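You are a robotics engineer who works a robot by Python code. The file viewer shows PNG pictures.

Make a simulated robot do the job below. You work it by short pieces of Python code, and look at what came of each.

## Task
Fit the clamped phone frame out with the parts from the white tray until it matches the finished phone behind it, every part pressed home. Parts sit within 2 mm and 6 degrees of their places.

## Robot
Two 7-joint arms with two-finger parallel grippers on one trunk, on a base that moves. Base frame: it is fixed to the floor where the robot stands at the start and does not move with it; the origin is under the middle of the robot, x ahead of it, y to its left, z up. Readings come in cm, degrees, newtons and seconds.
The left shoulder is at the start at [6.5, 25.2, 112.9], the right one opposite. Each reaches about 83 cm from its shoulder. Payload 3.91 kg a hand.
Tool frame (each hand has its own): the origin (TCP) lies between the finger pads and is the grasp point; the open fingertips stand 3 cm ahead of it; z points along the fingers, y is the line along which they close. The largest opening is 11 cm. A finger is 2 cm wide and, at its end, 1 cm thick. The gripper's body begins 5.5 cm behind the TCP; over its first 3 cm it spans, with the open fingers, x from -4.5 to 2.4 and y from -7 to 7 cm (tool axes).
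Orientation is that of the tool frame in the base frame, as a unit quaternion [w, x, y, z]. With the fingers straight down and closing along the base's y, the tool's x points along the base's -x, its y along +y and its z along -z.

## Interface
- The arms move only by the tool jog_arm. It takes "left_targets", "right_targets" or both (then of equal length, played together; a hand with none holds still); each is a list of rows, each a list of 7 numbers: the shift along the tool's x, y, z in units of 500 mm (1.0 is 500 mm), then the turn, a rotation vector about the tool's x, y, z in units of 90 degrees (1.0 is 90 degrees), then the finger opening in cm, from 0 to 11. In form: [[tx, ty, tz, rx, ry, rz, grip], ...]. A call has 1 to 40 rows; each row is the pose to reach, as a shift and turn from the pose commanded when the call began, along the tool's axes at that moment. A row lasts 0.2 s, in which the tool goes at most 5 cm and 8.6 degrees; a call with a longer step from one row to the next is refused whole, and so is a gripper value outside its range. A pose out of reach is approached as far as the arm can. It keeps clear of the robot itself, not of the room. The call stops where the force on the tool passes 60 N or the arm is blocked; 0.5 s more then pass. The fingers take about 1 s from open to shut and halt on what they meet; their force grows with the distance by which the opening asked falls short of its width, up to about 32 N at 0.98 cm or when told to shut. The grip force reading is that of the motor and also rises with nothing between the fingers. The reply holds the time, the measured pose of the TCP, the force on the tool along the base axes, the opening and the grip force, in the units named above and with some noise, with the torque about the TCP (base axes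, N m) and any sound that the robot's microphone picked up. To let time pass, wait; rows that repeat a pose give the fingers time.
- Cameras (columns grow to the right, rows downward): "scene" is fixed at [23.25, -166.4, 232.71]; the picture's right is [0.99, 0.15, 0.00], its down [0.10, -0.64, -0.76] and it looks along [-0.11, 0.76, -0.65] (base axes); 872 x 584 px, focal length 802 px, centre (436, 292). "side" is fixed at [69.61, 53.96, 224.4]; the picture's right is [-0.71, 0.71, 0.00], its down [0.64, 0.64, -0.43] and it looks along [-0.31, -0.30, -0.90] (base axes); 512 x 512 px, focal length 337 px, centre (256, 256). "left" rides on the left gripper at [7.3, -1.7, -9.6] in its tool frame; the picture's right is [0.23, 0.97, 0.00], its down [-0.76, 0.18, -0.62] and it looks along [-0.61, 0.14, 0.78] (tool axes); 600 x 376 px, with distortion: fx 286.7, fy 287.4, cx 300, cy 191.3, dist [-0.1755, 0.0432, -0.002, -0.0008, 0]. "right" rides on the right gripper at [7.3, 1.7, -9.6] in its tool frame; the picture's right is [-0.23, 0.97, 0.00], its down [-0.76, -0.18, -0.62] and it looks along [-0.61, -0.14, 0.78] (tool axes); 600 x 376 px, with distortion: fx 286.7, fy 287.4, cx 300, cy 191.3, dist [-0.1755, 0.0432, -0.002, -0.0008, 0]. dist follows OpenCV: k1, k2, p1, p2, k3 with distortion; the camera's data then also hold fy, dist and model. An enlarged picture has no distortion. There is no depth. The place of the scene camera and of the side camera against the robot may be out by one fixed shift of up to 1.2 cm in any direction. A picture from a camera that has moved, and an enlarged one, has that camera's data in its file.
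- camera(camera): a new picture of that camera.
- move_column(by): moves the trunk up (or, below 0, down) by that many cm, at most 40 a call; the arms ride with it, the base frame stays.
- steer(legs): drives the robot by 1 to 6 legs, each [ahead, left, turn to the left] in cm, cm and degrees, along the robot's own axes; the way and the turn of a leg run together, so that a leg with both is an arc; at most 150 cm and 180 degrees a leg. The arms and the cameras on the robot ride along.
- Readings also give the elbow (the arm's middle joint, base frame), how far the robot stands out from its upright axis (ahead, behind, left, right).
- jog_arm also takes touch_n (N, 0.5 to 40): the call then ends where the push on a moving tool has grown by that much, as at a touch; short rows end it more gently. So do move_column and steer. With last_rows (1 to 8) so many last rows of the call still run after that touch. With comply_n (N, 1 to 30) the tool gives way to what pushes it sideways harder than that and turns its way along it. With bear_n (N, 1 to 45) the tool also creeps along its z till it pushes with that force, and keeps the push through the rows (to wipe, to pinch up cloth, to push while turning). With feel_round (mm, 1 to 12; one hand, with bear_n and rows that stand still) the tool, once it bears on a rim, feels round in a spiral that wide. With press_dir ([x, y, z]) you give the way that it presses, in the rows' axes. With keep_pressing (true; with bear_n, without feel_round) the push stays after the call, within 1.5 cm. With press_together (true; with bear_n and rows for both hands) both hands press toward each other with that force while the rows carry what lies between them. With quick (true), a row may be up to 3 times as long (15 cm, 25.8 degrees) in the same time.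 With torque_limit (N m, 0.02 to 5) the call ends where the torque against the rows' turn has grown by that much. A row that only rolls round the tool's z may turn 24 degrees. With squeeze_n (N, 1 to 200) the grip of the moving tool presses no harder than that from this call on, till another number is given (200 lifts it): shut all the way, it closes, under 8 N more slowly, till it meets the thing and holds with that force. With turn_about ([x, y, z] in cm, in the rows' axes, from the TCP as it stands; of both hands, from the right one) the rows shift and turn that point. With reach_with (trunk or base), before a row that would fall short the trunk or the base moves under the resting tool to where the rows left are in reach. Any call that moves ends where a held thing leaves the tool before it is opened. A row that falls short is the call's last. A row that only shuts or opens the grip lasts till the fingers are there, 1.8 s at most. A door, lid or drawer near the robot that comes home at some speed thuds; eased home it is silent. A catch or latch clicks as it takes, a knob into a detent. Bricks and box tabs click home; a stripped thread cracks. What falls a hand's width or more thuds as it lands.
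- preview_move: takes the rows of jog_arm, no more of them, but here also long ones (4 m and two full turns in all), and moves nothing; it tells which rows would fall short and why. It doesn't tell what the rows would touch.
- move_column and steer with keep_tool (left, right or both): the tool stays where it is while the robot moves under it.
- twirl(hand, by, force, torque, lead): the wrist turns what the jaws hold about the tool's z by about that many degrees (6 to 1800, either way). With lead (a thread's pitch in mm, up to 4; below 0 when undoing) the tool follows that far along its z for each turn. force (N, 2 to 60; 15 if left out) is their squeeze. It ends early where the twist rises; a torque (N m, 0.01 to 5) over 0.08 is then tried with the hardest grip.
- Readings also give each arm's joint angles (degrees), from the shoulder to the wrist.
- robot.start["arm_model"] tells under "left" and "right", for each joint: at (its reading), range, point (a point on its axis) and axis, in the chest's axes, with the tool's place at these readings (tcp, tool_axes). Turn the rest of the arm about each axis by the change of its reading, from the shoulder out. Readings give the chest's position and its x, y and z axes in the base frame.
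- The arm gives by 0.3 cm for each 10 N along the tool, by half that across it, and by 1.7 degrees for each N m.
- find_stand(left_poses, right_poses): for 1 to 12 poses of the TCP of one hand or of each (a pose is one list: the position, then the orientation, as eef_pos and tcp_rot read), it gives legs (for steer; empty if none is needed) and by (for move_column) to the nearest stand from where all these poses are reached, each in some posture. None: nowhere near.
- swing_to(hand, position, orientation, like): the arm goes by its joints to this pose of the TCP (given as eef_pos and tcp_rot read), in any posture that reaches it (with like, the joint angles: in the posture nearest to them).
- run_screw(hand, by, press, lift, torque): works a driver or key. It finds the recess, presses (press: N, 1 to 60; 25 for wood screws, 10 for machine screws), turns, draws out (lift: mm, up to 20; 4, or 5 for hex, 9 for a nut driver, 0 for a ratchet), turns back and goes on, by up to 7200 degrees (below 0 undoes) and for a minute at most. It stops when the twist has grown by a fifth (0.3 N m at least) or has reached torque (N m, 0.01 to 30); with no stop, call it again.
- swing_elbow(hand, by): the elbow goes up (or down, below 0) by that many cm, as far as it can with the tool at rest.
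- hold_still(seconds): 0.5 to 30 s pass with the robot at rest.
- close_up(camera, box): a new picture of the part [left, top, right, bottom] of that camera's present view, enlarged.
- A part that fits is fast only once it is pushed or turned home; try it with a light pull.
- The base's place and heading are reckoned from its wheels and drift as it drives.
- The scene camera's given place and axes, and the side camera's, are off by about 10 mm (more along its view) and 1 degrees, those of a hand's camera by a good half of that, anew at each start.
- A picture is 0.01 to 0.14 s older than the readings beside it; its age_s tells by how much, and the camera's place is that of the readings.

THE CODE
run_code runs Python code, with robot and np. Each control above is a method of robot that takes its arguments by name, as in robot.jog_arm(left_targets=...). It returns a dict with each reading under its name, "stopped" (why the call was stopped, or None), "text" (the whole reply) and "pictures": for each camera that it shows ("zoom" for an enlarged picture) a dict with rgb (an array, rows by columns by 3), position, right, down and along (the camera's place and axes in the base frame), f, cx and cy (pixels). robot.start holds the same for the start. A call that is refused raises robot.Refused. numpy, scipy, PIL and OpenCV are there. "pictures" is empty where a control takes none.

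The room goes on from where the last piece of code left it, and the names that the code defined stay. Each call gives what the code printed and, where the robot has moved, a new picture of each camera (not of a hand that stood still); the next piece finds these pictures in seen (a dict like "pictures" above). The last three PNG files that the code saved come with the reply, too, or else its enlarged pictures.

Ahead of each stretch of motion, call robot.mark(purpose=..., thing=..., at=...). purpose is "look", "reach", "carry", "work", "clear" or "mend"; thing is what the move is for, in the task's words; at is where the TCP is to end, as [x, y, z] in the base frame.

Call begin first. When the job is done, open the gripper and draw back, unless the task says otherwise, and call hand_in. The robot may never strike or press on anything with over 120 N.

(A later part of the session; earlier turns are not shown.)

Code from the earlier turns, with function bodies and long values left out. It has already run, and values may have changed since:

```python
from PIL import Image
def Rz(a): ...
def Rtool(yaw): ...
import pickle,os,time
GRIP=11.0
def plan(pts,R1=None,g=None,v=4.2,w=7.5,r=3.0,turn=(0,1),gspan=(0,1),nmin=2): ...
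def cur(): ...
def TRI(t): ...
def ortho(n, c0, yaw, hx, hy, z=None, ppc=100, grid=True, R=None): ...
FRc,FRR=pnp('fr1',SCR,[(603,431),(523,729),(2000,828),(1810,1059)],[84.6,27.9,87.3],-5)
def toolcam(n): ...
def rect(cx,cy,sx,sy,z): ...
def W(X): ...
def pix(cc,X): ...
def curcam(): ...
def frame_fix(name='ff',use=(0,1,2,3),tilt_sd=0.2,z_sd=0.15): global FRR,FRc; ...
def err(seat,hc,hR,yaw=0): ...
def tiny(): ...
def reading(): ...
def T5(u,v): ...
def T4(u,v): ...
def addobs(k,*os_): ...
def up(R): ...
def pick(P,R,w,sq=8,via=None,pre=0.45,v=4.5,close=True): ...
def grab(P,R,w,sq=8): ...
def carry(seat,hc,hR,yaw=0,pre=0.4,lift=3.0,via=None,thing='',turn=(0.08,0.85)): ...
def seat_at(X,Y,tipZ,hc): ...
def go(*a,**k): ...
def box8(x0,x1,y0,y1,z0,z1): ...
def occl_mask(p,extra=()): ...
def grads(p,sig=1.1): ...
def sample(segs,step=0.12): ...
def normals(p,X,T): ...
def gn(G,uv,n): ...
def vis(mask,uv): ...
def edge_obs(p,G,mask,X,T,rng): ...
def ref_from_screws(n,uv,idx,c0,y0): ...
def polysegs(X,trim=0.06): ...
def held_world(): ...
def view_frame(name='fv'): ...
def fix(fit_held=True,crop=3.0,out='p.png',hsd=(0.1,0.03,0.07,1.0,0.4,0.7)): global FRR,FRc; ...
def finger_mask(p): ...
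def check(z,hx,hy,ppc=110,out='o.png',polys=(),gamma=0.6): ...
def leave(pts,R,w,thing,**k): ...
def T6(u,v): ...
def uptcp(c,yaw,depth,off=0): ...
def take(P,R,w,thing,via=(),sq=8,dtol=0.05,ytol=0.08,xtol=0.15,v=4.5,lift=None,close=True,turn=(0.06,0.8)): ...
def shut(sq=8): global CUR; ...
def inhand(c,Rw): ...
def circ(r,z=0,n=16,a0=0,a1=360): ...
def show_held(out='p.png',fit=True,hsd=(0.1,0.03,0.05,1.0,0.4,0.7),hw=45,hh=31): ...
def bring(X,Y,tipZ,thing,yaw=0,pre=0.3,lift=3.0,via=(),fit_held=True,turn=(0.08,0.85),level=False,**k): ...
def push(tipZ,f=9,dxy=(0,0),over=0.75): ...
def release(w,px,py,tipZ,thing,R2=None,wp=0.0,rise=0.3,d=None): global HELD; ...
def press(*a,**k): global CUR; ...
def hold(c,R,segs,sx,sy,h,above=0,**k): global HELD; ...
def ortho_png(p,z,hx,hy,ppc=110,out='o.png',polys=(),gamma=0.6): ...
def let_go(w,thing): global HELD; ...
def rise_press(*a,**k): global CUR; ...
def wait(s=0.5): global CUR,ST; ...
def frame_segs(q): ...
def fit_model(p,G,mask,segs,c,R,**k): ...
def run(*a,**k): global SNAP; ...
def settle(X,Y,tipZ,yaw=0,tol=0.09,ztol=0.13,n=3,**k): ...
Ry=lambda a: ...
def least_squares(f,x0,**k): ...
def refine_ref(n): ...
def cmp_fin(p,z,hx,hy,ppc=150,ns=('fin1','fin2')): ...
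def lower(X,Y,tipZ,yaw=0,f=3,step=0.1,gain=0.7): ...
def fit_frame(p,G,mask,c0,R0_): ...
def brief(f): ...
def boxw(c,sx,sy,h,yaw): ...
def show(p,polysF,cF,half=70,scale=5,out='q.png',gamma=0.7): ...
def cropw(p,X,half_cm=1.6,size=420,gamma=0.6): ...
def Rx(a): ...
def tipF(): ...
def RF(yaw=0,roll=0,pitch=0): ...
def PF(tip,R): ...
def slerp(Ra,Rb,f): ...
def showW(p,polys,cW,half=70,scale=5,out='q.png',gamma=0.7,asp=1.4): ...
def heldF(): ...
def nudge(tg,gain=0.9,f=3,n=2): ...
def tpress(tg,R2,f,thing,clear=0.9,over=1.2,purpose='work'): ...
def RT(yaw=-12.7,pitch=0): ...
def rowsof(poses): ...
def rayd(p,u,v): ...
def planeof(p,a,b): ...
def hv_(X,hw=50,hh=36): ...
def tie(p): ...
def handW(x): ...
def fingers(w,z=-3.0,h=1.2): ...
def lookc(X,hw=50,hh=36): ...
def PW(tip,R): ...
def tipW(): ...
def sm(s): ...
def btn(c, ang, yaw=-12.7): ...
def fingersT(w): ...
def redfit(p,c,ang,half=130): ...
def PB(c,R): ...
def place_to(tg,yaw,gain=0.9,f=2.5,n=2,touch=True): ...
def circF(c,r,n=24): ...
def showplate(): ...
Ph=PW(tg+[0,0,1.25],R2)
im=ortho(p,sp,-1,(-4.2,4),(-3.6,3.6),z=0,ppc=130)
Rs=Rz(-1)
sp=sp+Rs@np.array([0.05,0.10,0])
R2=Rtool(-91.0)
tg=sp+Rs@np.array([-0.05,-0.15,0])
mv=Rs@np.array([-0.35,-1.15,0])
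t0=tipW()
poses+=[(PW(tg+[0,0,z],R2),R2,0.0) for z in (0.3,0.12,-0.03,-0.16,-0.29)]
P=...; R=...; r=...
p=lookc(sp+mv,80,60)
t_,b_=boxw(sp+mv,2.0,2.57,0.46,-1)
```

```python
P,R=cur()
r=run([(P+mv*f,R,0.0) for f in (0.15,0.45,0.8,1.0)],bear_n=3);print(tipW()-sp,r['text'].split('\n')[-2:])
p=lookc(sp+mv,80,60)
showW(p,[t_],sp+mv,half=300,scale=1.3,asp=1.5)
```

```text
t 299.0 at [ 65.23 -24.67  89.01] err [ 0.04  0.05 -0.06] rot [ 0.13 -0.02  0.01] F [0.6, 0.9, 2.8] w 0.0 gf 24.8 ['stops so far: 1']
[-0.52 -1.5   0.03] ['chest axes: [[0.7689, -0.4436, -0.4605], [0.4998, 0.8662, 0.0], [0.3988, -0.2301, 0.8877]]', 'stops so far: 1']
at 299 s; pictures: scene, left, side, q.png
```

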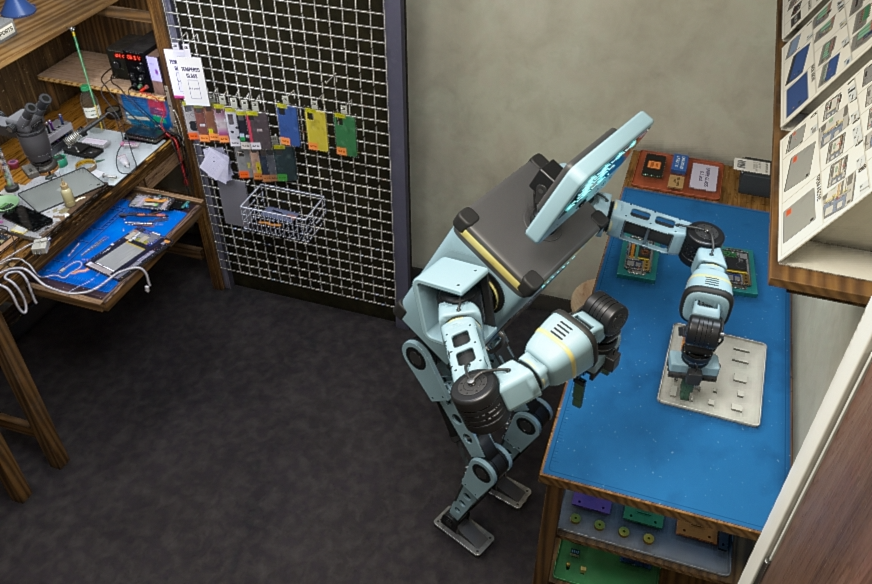

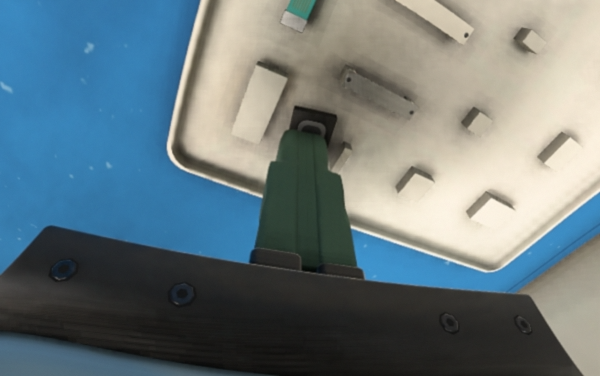

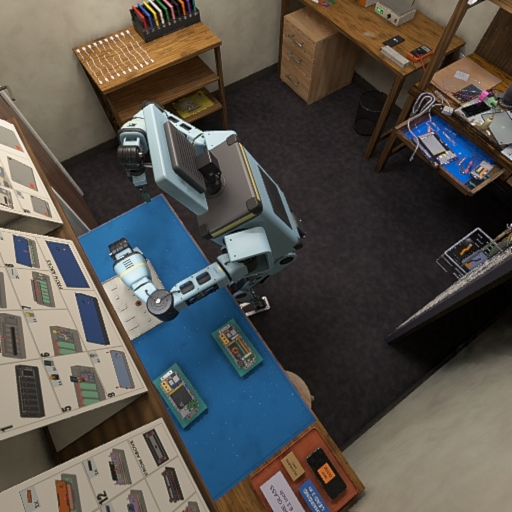

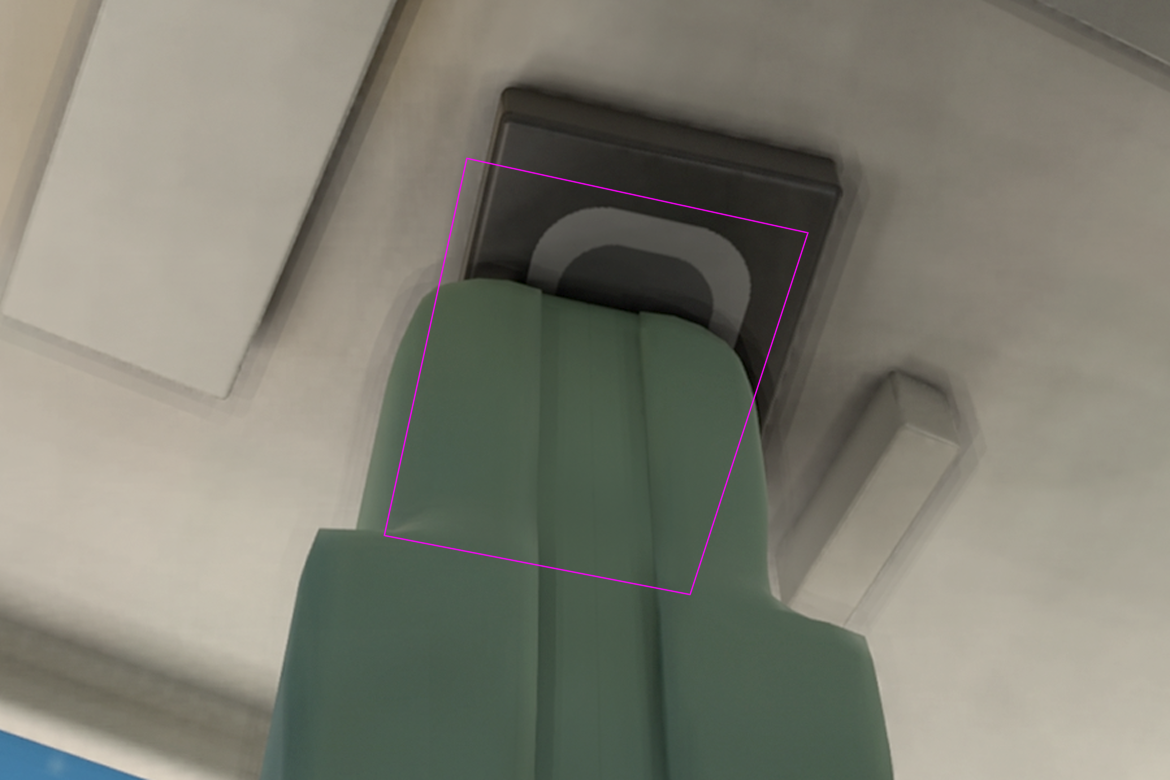

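```python
sp2=sp+mv+Rs@np.array([0.13,0.28,0])
t0=tipW();P,R=cur();R2=Rtool(-1.0)
tg=sp2+Rs@np.array([-0.1,0,-0.16])
robot.mark(purpose='reach',thing='speaker',at=list(PW(tg,R2)))
poses=[(P+[0,0,0.6],R,0.0)]
n=11
for i in range(1,n+1):
    s=i/n;Ri=Rtool(-91+90*s)
    xy=t0[:2]+(tg[:2]-t0[:2])*s
    poses.append((PW([xy[0],xy[1],np.interp(s,[0,0.2,0.8,1],[86.8,87.3,87.3,86.9])],Ri),Ri,3.1*min(1,1.5*s)))
poses.append((PW(tg+[0,0,0.75],R2),R2,3.1))
r=run(poses);print(r['stopped'],tipW()-tg)
p=lookc(sp2,80,60)
t_,b_=boxw(sp2,2.0,2.57,0.46,-1)
showW(p,[t_]+fingersT(3.1),sp2,half=300,scale=1.3,asp=1.5)
```

```text
t 301.9 at [ 65.38 -24.16  89.51] err [-0.03 -0.12 -0.06] rot [ 0.29 -0.01  0.  ] F [0.1, 0.3, 0.0] w 3.06 gf 0.1 ['stops so far: 1']
None [-0.03 -0.11  0.69]
at 302 s; pictures: scene, left, side, q.png
```

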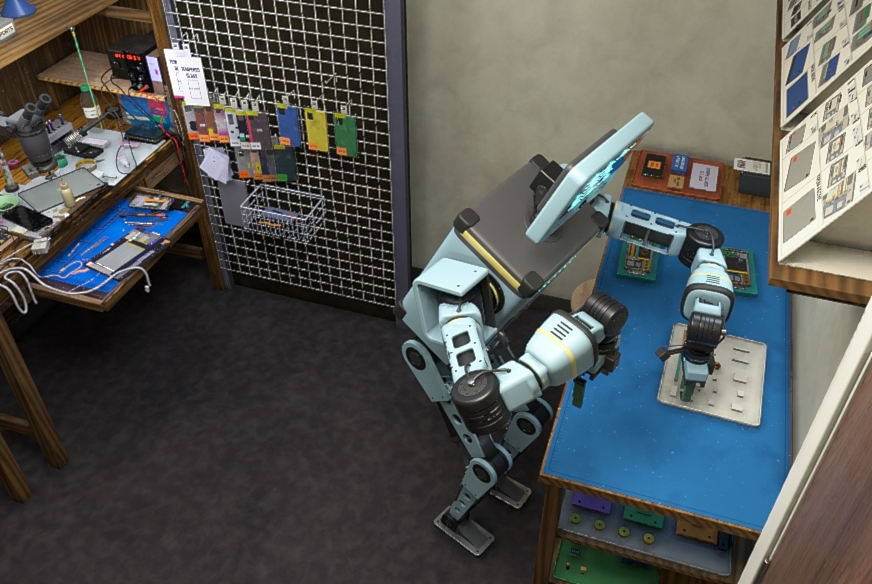

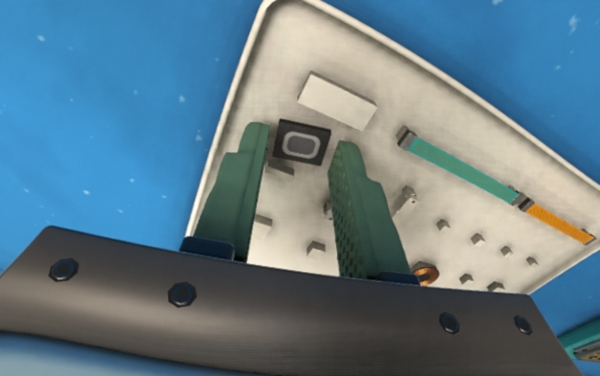

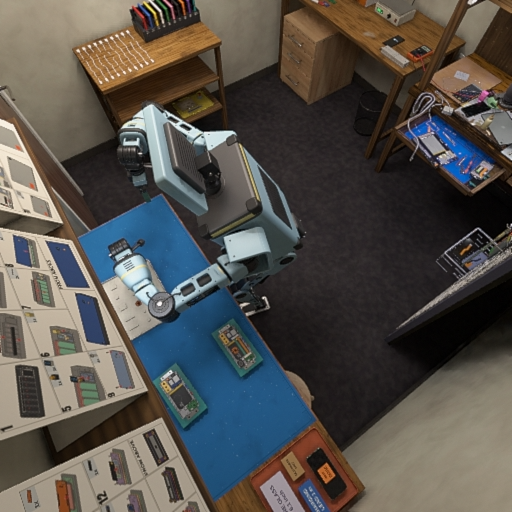

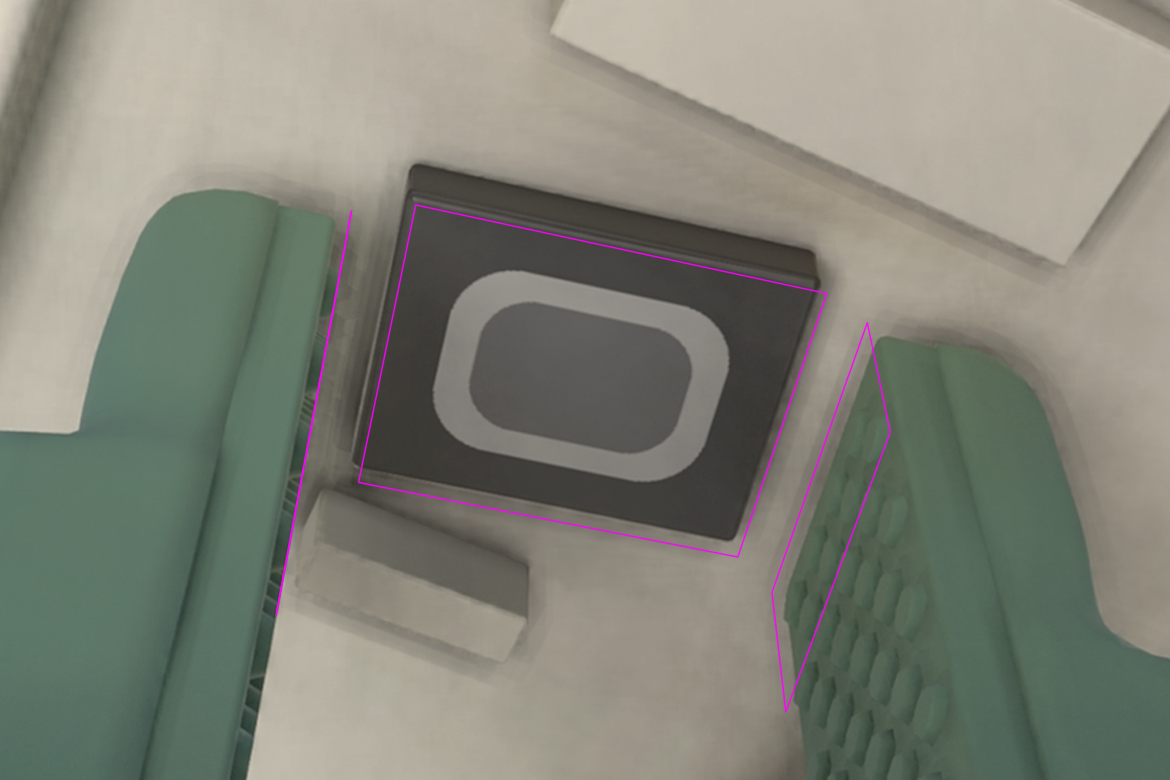

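```python
sp3=sp2+np.array([-0.08,-0.06,0]);P,R=cur();d=sp3+[-0.05,0,-0.17]-tipW()
r=run([(P+d*[0.8,0.8,f],Rtool(-1.0),GRIP) for f in (0.35,0.75,1.0)],touch_n=3);print(tipW()-sp3,r['stopped'])
if not r['stopped'] and -0.28<tipW()[2]-sp3[2]<-0.09:
    P,R=cur();r=run([(P,R,0.0)],squeeze_n=8)
    assert 2.45<r['left_width']<2.65
    c_in,_=inhand(sp3,None);c_in[1]=0;print(c_in)
    hold(c_in,np.eye(3),polysegs(rect(0,0,1.96,2.53,0)),2.0,2.57,0.46,0,ytol=1.2,sd=(0.1,0.03,0.05,1.0,0.5,0.7))
    bring(2.47,6.31,0.72,'speaker',yaw=0,pre=0.3,crop=2.6)
```

```text
t 302.8 at [ 65.34 -23.98  88.78] err [-0.05  0.14 -0.03] rot [-0.31 -0.08 -0.11] F [-0.3, -0.6, -0.1] w 3.06 gf 0.0 ['stops so far: 1']
[-0.09  0.1  -0.2 ] None
t 303.6 at [ 65.34 -23.98  88.79] err [ 0.   -0.    0.01] rot [-0.01 -0.01  0.  ] F [0.3, -0.3, -0.1] w 2.55 gf 9.1 ['stops so far: 1']
[ 0.09  0.   -2.87]
t 307.7 at [87.42 33.64 91.44] err [-0.37 -0.17  0.02] rot [0.35 0.14 0.42] F [-0.4, -0.8, 0.9] w 2.56 gf 8.9 ['stops so far: 1']
frame(2 screws, d [ 0.   -0.04]) shift [-0.02  0.04 -0.    0.14  0.05  0.01] sd [0.002, 0.006, 0.007, 0.021] n 409/800 med 0.9px
held shift [-0.02  0.    0.01 -0.06  0.01 -0.34] sd [0.024, 0.012, 0.041, 0.401] n 103/168 med 0.2px
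  in hand [ 0.07  0.   -2.86] [ 0.01 -0.34 -0.06]
part-seat (frame axes) [-0.41 -0.22  0.39] yaw 0.29 tip Z 1.11
at 308 s; pictures: scene, left, side, p.png
```

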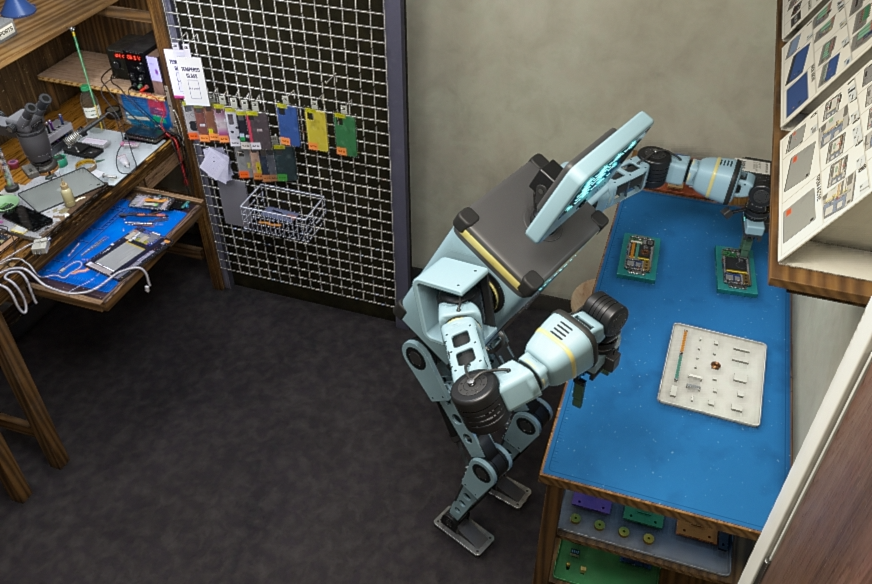

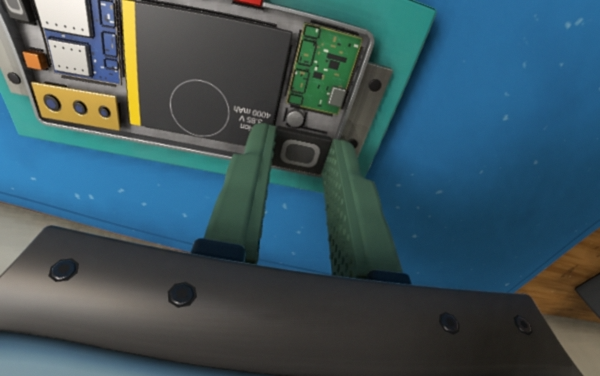

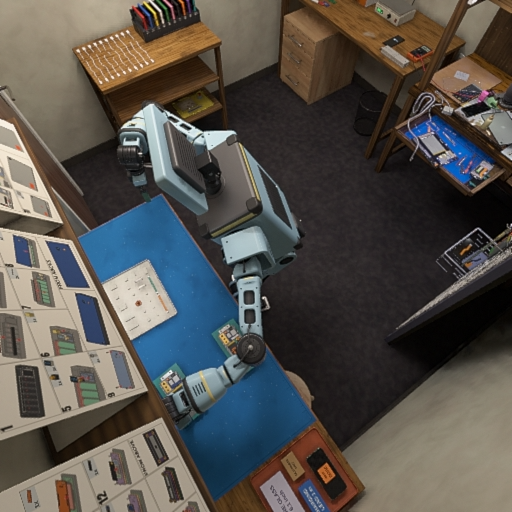

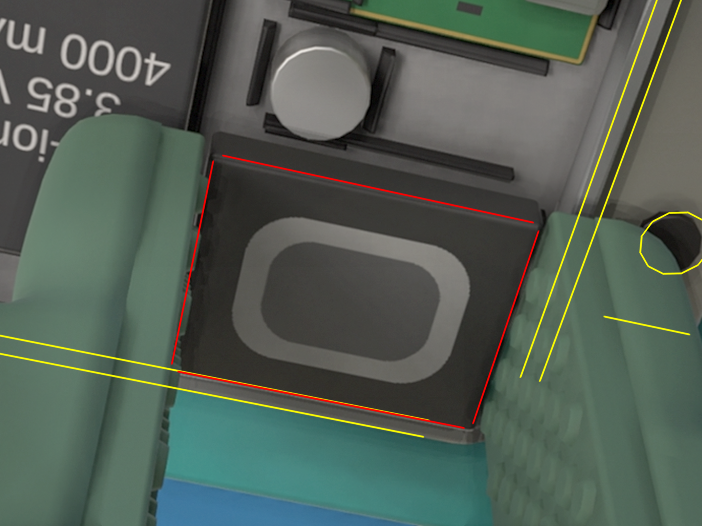

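```python
r=place_to([2.46,6.31,0.82],0,gain=0.95)
p=fix(fit_held=False,crop=2.6);cF=heldF();print(cF,tipF())
im=cmp_fin(p,0.26,(0.6,4.0),(4.4,8.3),ppc=150);os.remove('p.png')
Image.fromarray((255*(np.asarray(im)/255.)**0.55).astype(np.uint8)).save('a.png')
```

```text
t 308.6 at [87.95 33.92 90.96] err [ 0.13  0.11 -0.05] rot [-0.    0.08 -0.21] F [0.6, 0.3, 0.2] w 2.56 gf 8.8 ['stops so far: 1']
frame(2 screws, d [-0.02  0.02]) shift [ 0.01  0.01 -0.01 -0.04 -0.19  0.08] sd [0.002, 0.005, 0.007, 0.024] n 363/800 med 1.2px
[2.54 6.4  0.81] [2.46 6.4  0.67]
at 309 s; pictures: scene, left, side, a.png
```

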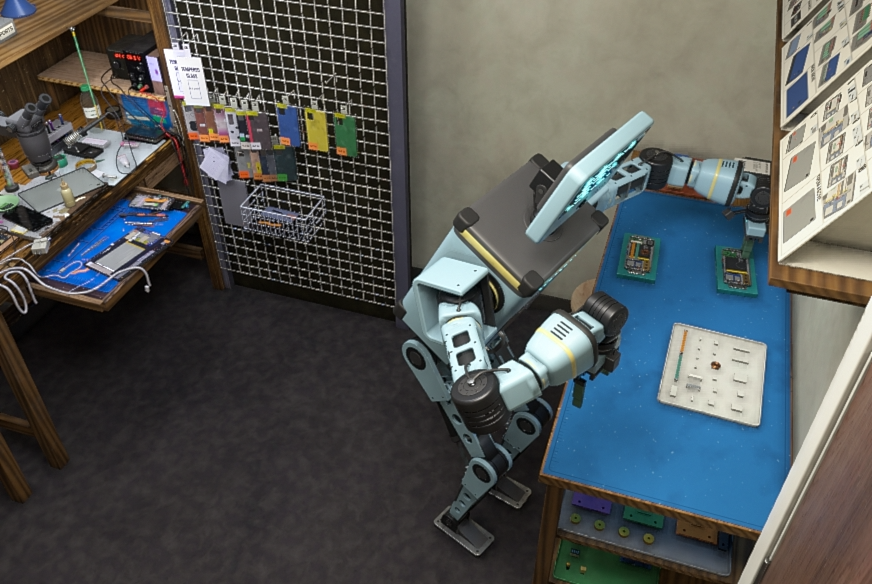

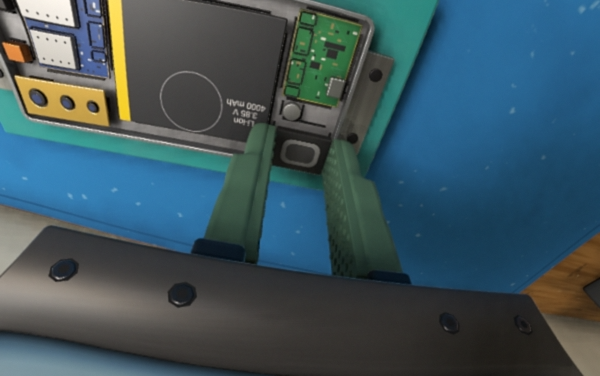

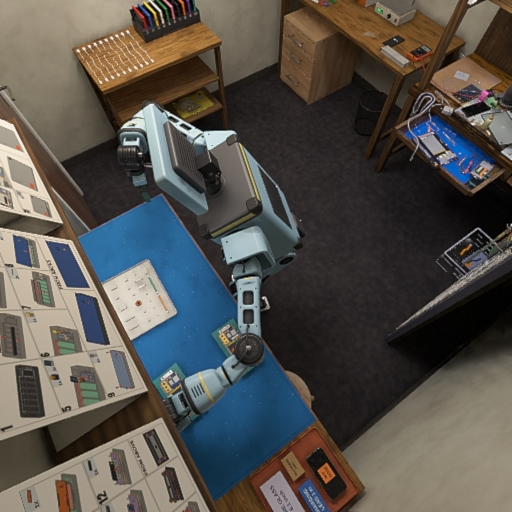

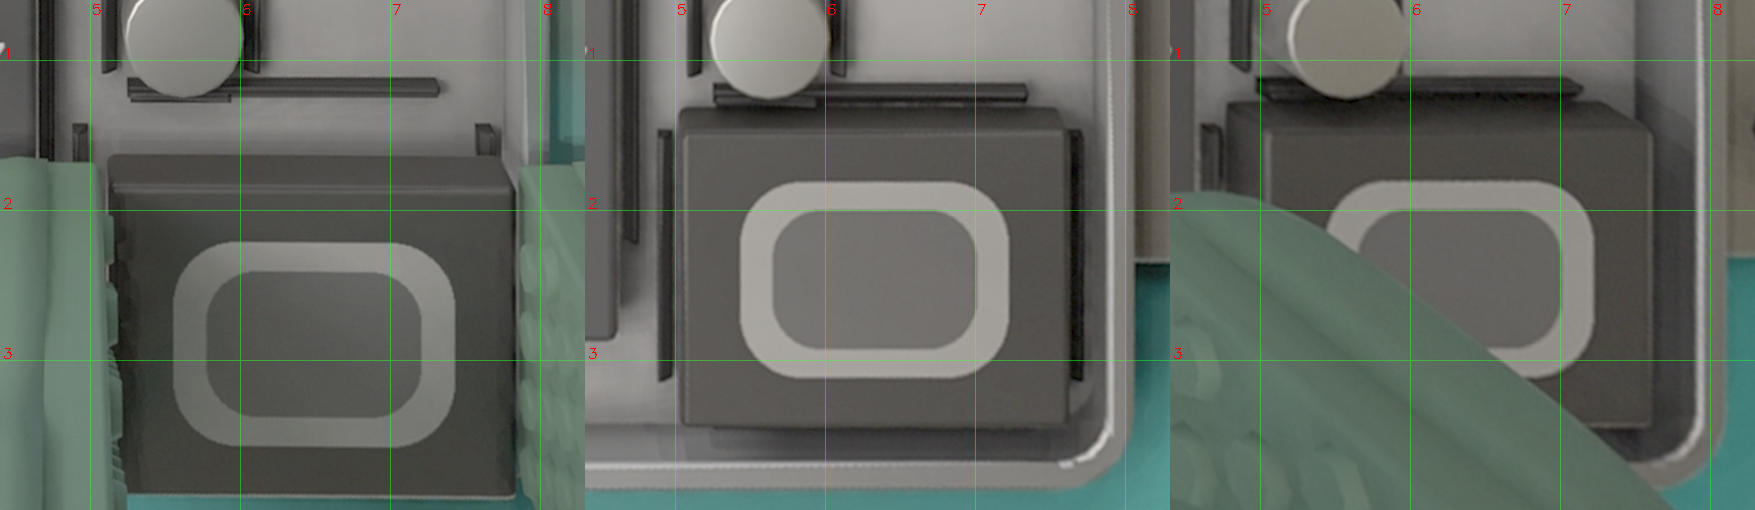

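```python
r=place_to([2.465,6.325,0.60],0,gain=0.8)
p=fix(fit_held=False,crop=2.6);cF=heldF();print(cF,tipF())
```

```text
t 309.2 at [87.95 33.83 90.86] err [ 0.06 -0.04  0.11] rot [-0.06 -0.   -0.03] F [0.4, 0.9, 0.0] w 2.56 gf 8.3 ['stops so far: 1']
frame(2 screws, d [-0.03 -0.09]) shift [ 0.02  0.01 -0.02  0.01 -0.11  0.08] sd [0.003, 0.005, 0.007, 0.028] n 384/800 med 1.0px
[2.54 6.41 0.71] [2.46 6.41 0.57]
at 309 s; pictures: scene, side, p.png
```

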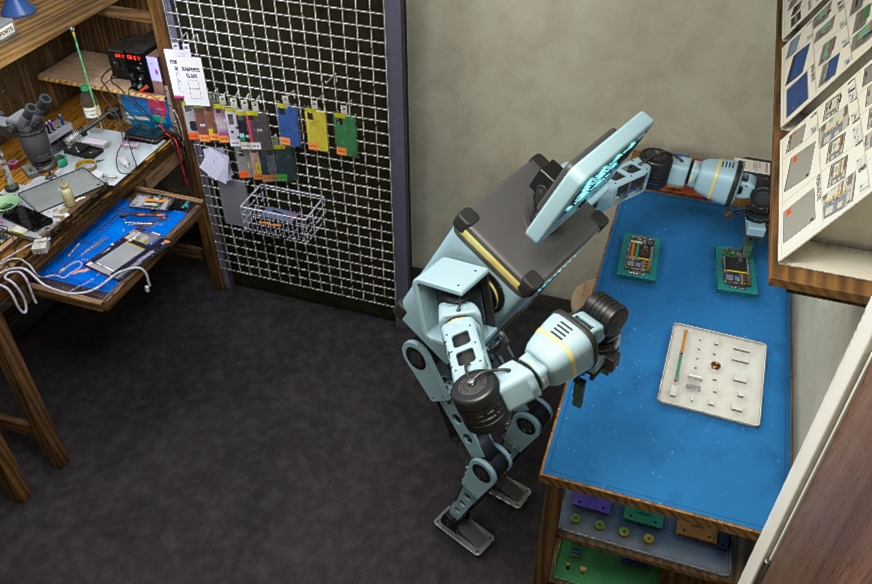

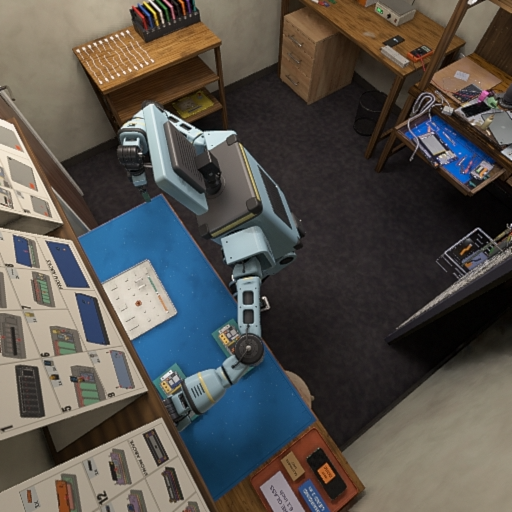

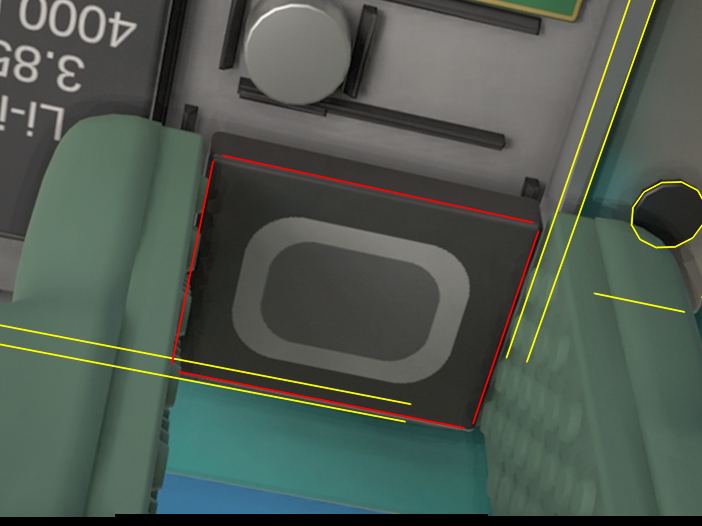

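```python
P,R=cur();d=FRR@np.array([-0.09,-0.09,-0.10])
r=run([(P+d*[1,1,0.3],R,GRIP),(P+d,R,GRIP)])
p=fix(fit_held=False,crop=2.6);cF=heldF();print(cF,tipF())
```

```text
t 309.9 at [87.79 33.8  90.69] err [-0.06  0.05 -0.07] rot [ 0.02  0.   -0.03] F [-1.2, -0.4, 2.1] w 2.56 gf 9.1 ['stops so far: 1']
frame(1 screws, d [-0.05 -0.03]) shift [ 0.    0.01 -0.03 -0.05 -0.12  0.12] sd [0.003, 0.005, 0.007, 0.031] n 345/800 med 1.3px
[2.43 6.31 0.55] [2.35 6.31 0.41]
at 310 s; pictures: scene, side, p.png
```

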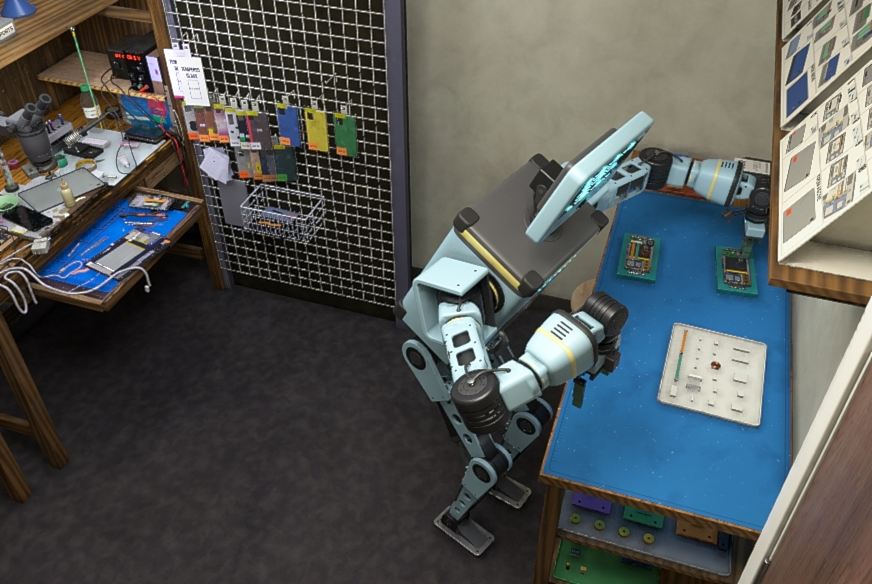

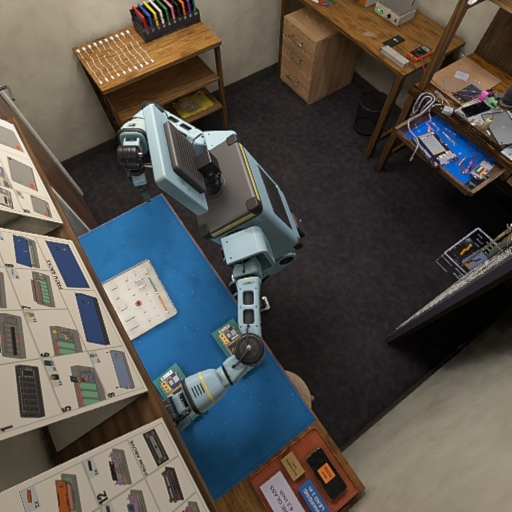

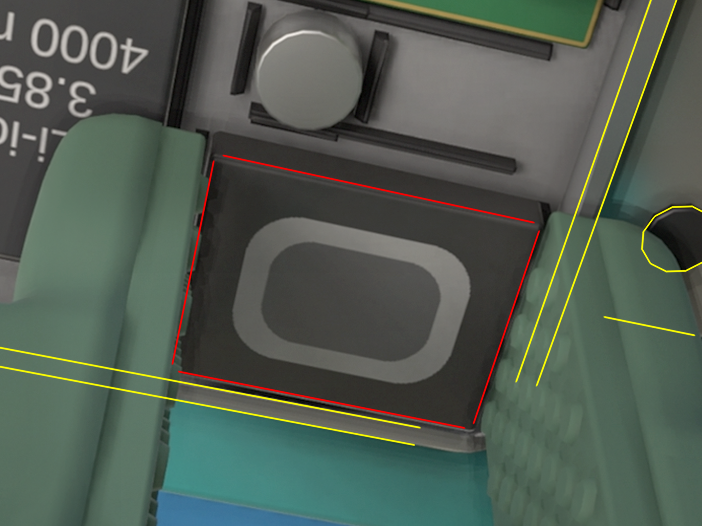

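```python
let_go(3.0,'speaker')
p=fix(fit_held=False,crop=2.6);os.remove('p.png')
im=cmp_fin(p,0.26,(0.6,4.0),(4.4,8.3),ppc=150)
Image.fromarray((255*(np.asarray(im)/255.)**0.55).astype(np.uint8)).save('a.png')
```

```text
t 310.7 at [87.8  33.78 90.69] err [ 0.01 -0.01  0.  ] rot [ 0.01  0.   -0.  ] F [-0.3, 0.5, 0.6] w 3.03 gf 0.0 ['stops so far: 1']
frame(1 screws, d [-0.06 -0.02]) shift [-0.    0.01 -0.02 -0.05 -0.16  0.16] sd [0.003, 0.005, 0.007, 0.031] n 374/800 med 1.0px
at 311 s; pictures: scene, left, side, a.png
```

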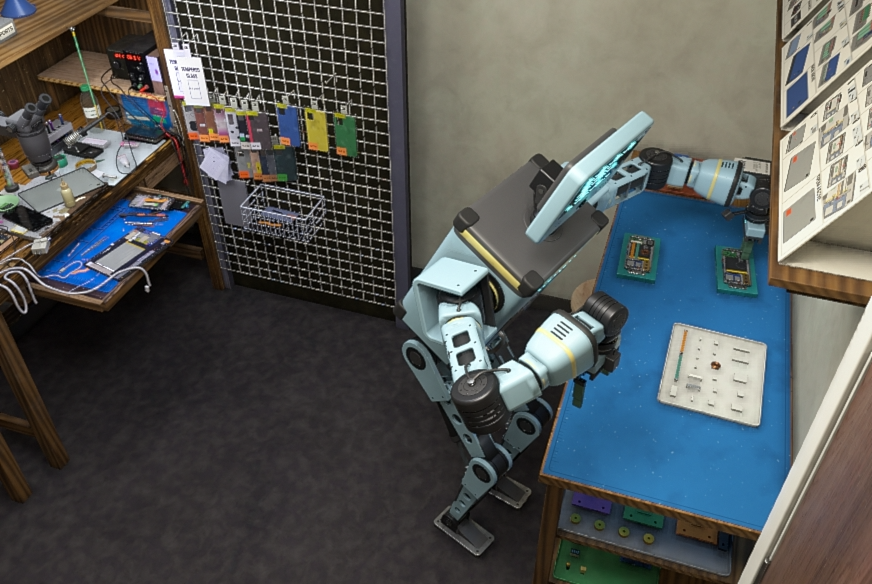

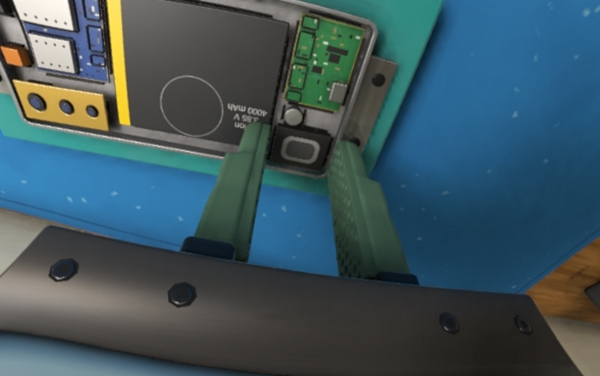

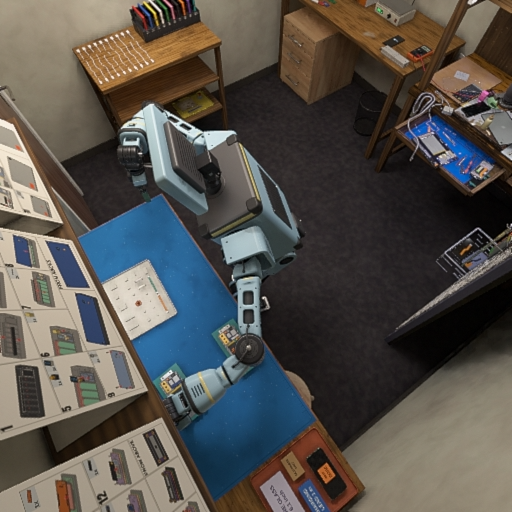

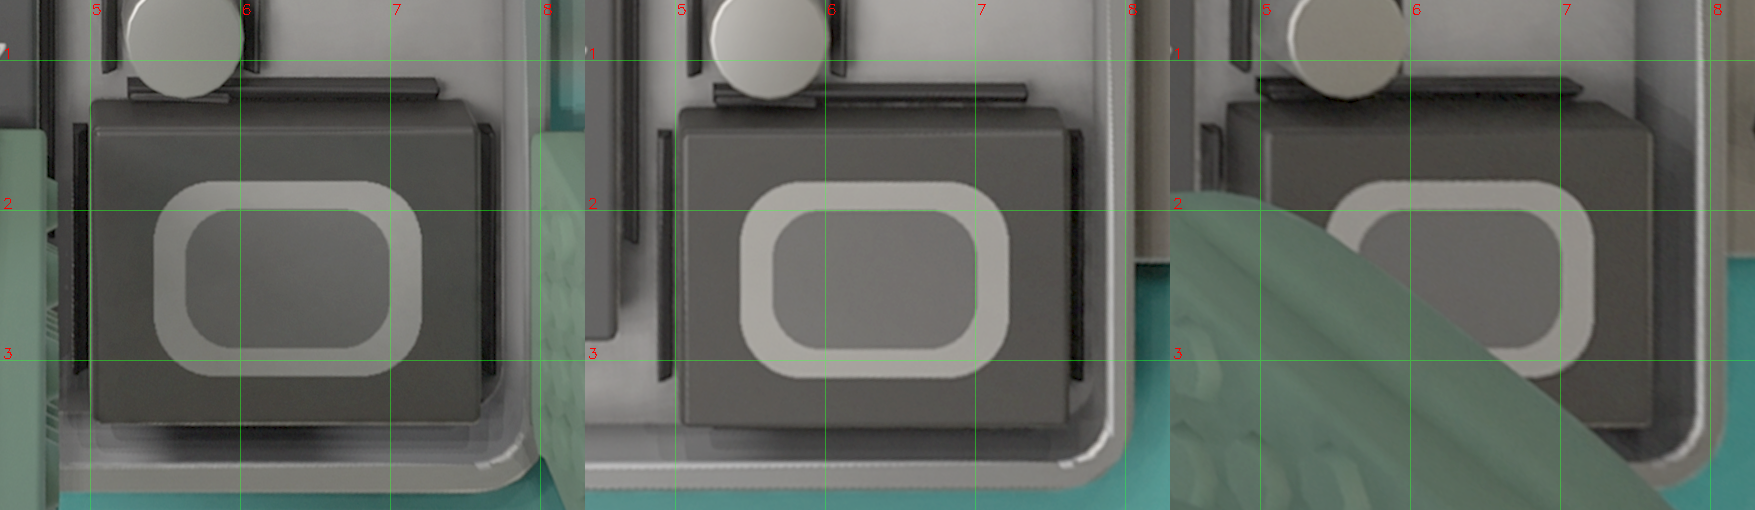

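```python
ok=rise_press(2.33,6.31,0.27,'speaker',f=10)
print('snap',ok)
p=fix(fit_held=False,crop=2.6);print(tipF());os.remove('p.png');tiny()
```

```text
t 313.3 at [87.89 33.79 90.65] err [ 0.13 -0.02  1.03] rot [ 0.13 -0.39  0.11] F [1.4, -0.2, 0.2] w 0.01 gf 22.8 ['heard: snap', 'stops so far: 1', 'stopped in row 9 (left hand): the force on the tool changed ']
  tip at [2.48 6.31 0.36] SNAP
snap True
frame(2 screws, d [-0.02 -0.07]) shift [-0.03  0.01 -0.01 -0.19 -0.1   0.05] sd [0.003, 0.005, 0.007, 0.033] n 416/800 med 1.0px
[2.46 6.36 0.26]
at 313 s; pictures: scene, left, side, n.png
```

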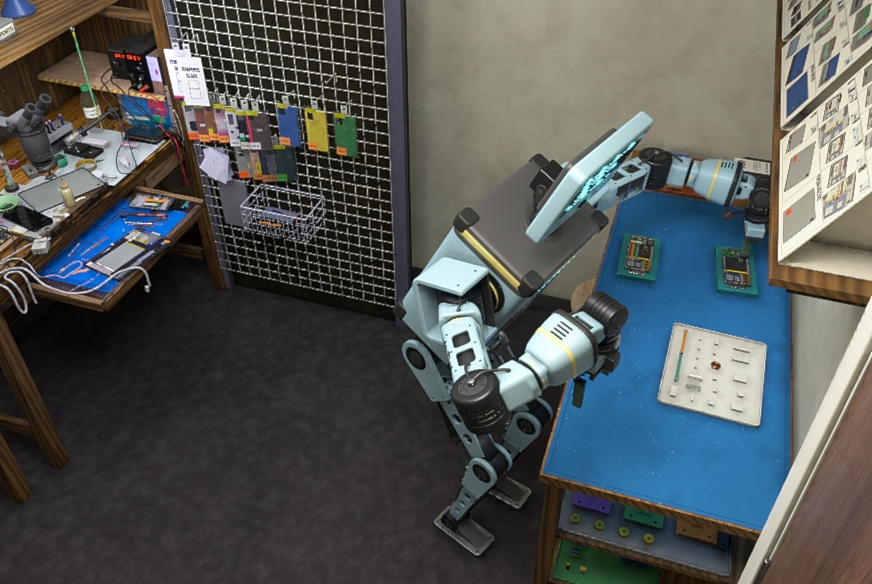

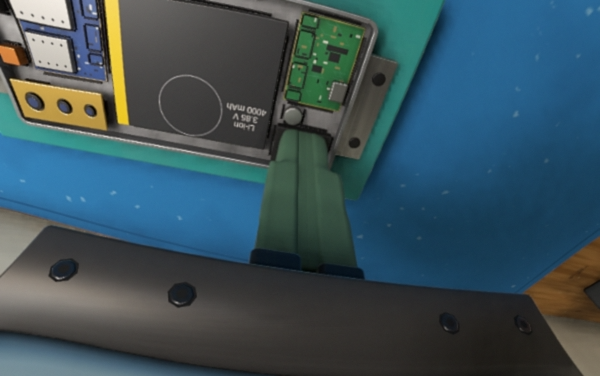

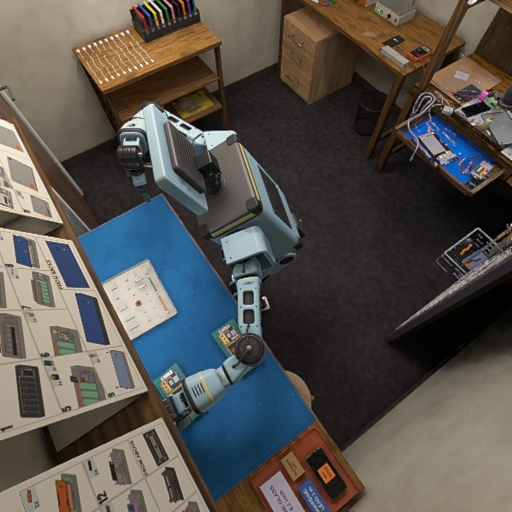

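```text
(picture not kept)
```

```python
ok1=tpress([-0.04,3.3,0.32],RF(0),12,'battery',clear=0.7)
ok2=tpress([-0.04,-1.3,0.32],RF(0),12,'battery',clear=0.7)
p=fix(fit_held=False,crop=2.6);print(tipF());os.remove('p.png');tiny()
```

```text
t 317.5 at [85.1  31.09 90.64] err [-0.03  0.09  1.07] rot [-0.24 -0.08 -0.16] F [0.0, -1.2, 3.1] w 0.01 gf 22.3 ['stops so far: 1', 'stopped in row 14 (left hand): the force on the tool changed']
  tip [-0.07  3.37  0.32] no snap
t 321.8 at [84.56 26.44 90.62] err [-0.12  0.01  1.04] rot [-0.28  0.49 -0.08] F [-2.2, -0.8, 4.2] w 0.01 gf 22.2 ['stops so far: 1', 'stopped in row 12 (left hand): the force on the tool changed']
  tip [-0.19 -1.32  0.29] no snap
pnp [84.882, 27.774, 87.303, -5.372, -0.04, 0.095] res px [ 0.1 -0.1 -0.1 -0.  -0.6 -0.7  0.7  1. ]
[-0.22 -1.38  0.31]
at 322 s; pictures: scene, left, side, n.png
```

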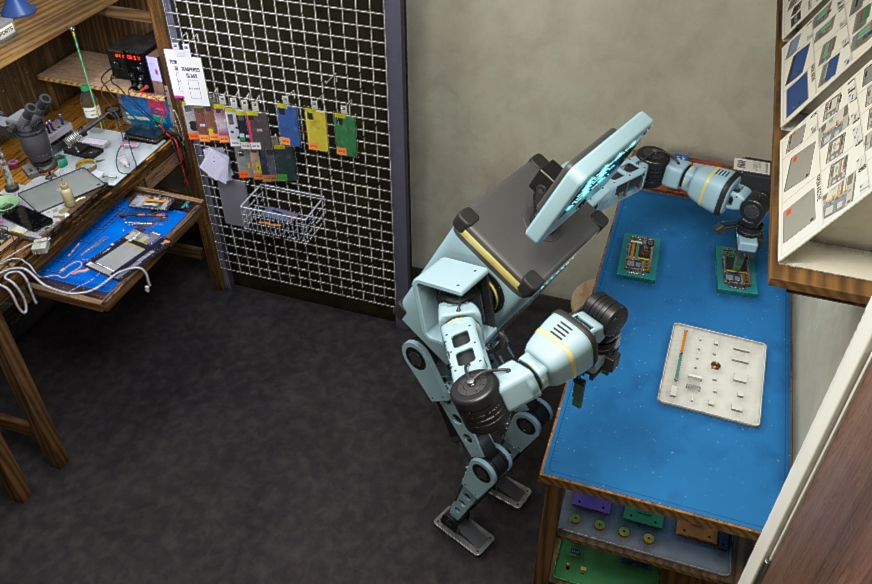

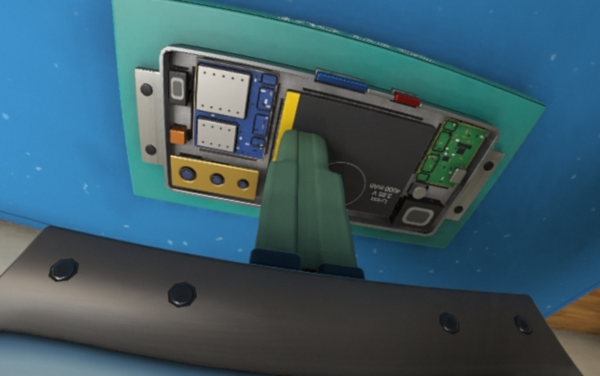

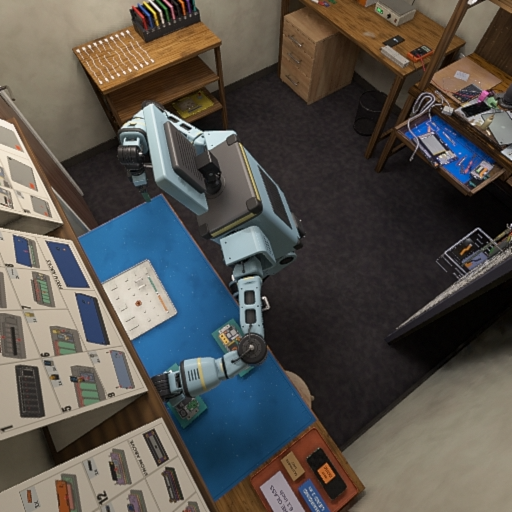

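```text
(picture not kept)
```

```python
P,R=cur();t0=tipF();R2=RF(0);tg=np.array([-0.8,1.02,0.21])
robot.mark(purpose='reach',thing='battery',at=list(PF(tg,R2)))
poses=[(PF(t0+[0,0,0.5],R),R,0.0),(PF([-0.4,-0.6,1.3],R2),R2,2.5),(PF([-0.7,0.5,1.4],R2),R2,5.0),(PF(tg+[0,0,1.1],R2),R2,7.75),(PF(tg+[0,0,0.8],R2),R2,7.75),(PF(tg+[0,0,0.5],R2),R2,7.75)]
r=run(poses,squeeze_n=200)
p=fix(fit_held=False,crop=2.6);print(tipF());os.remove('p.png')
P,R=cur();d=FRR@((tg-tipF())*[0.8,0.8,1])
r=run([(P+d*[1,1,f],R,GRIP) for f in (0.4,0.75,1.0)],touch_n=3)
p=fix(fit_held=False,crop=5);print(tipF())
```

```text
t 323.2 at [84.21 28.92 90.85] err [ 0.03  0.05 -0.16] rot [ 0.16 -0.18  0.17] F [0.9, 0.3, 0.7] w 7.74 gf 0.1 ['stops so far: 1']
pnp [84.848, 27.785, 87.339, -5.371, 0.022, 0.023] res px [ 0.2 -0.1 -0.2  0.2 -0.  -0.1]
[-0.73  1.08  0.51]
t 324.3 at [84.26 28.83 90.54] err [ 0.1  -0.05 -0.01] rot [0.06 0.   0.05] F [0.9, 0.3, -0.1] w 7.74 gf 0.1 ['stops so far: 1']
pnp [84.9, 27.795, 87.352, -5.299, 0.032, 0.03] res px [ 0.2 -0.3 -0.2  0.3 -0.1 -0.1]
[-0.73  0.98  0.19]
at 324 s; pictures: scene, left, side, p.png
```

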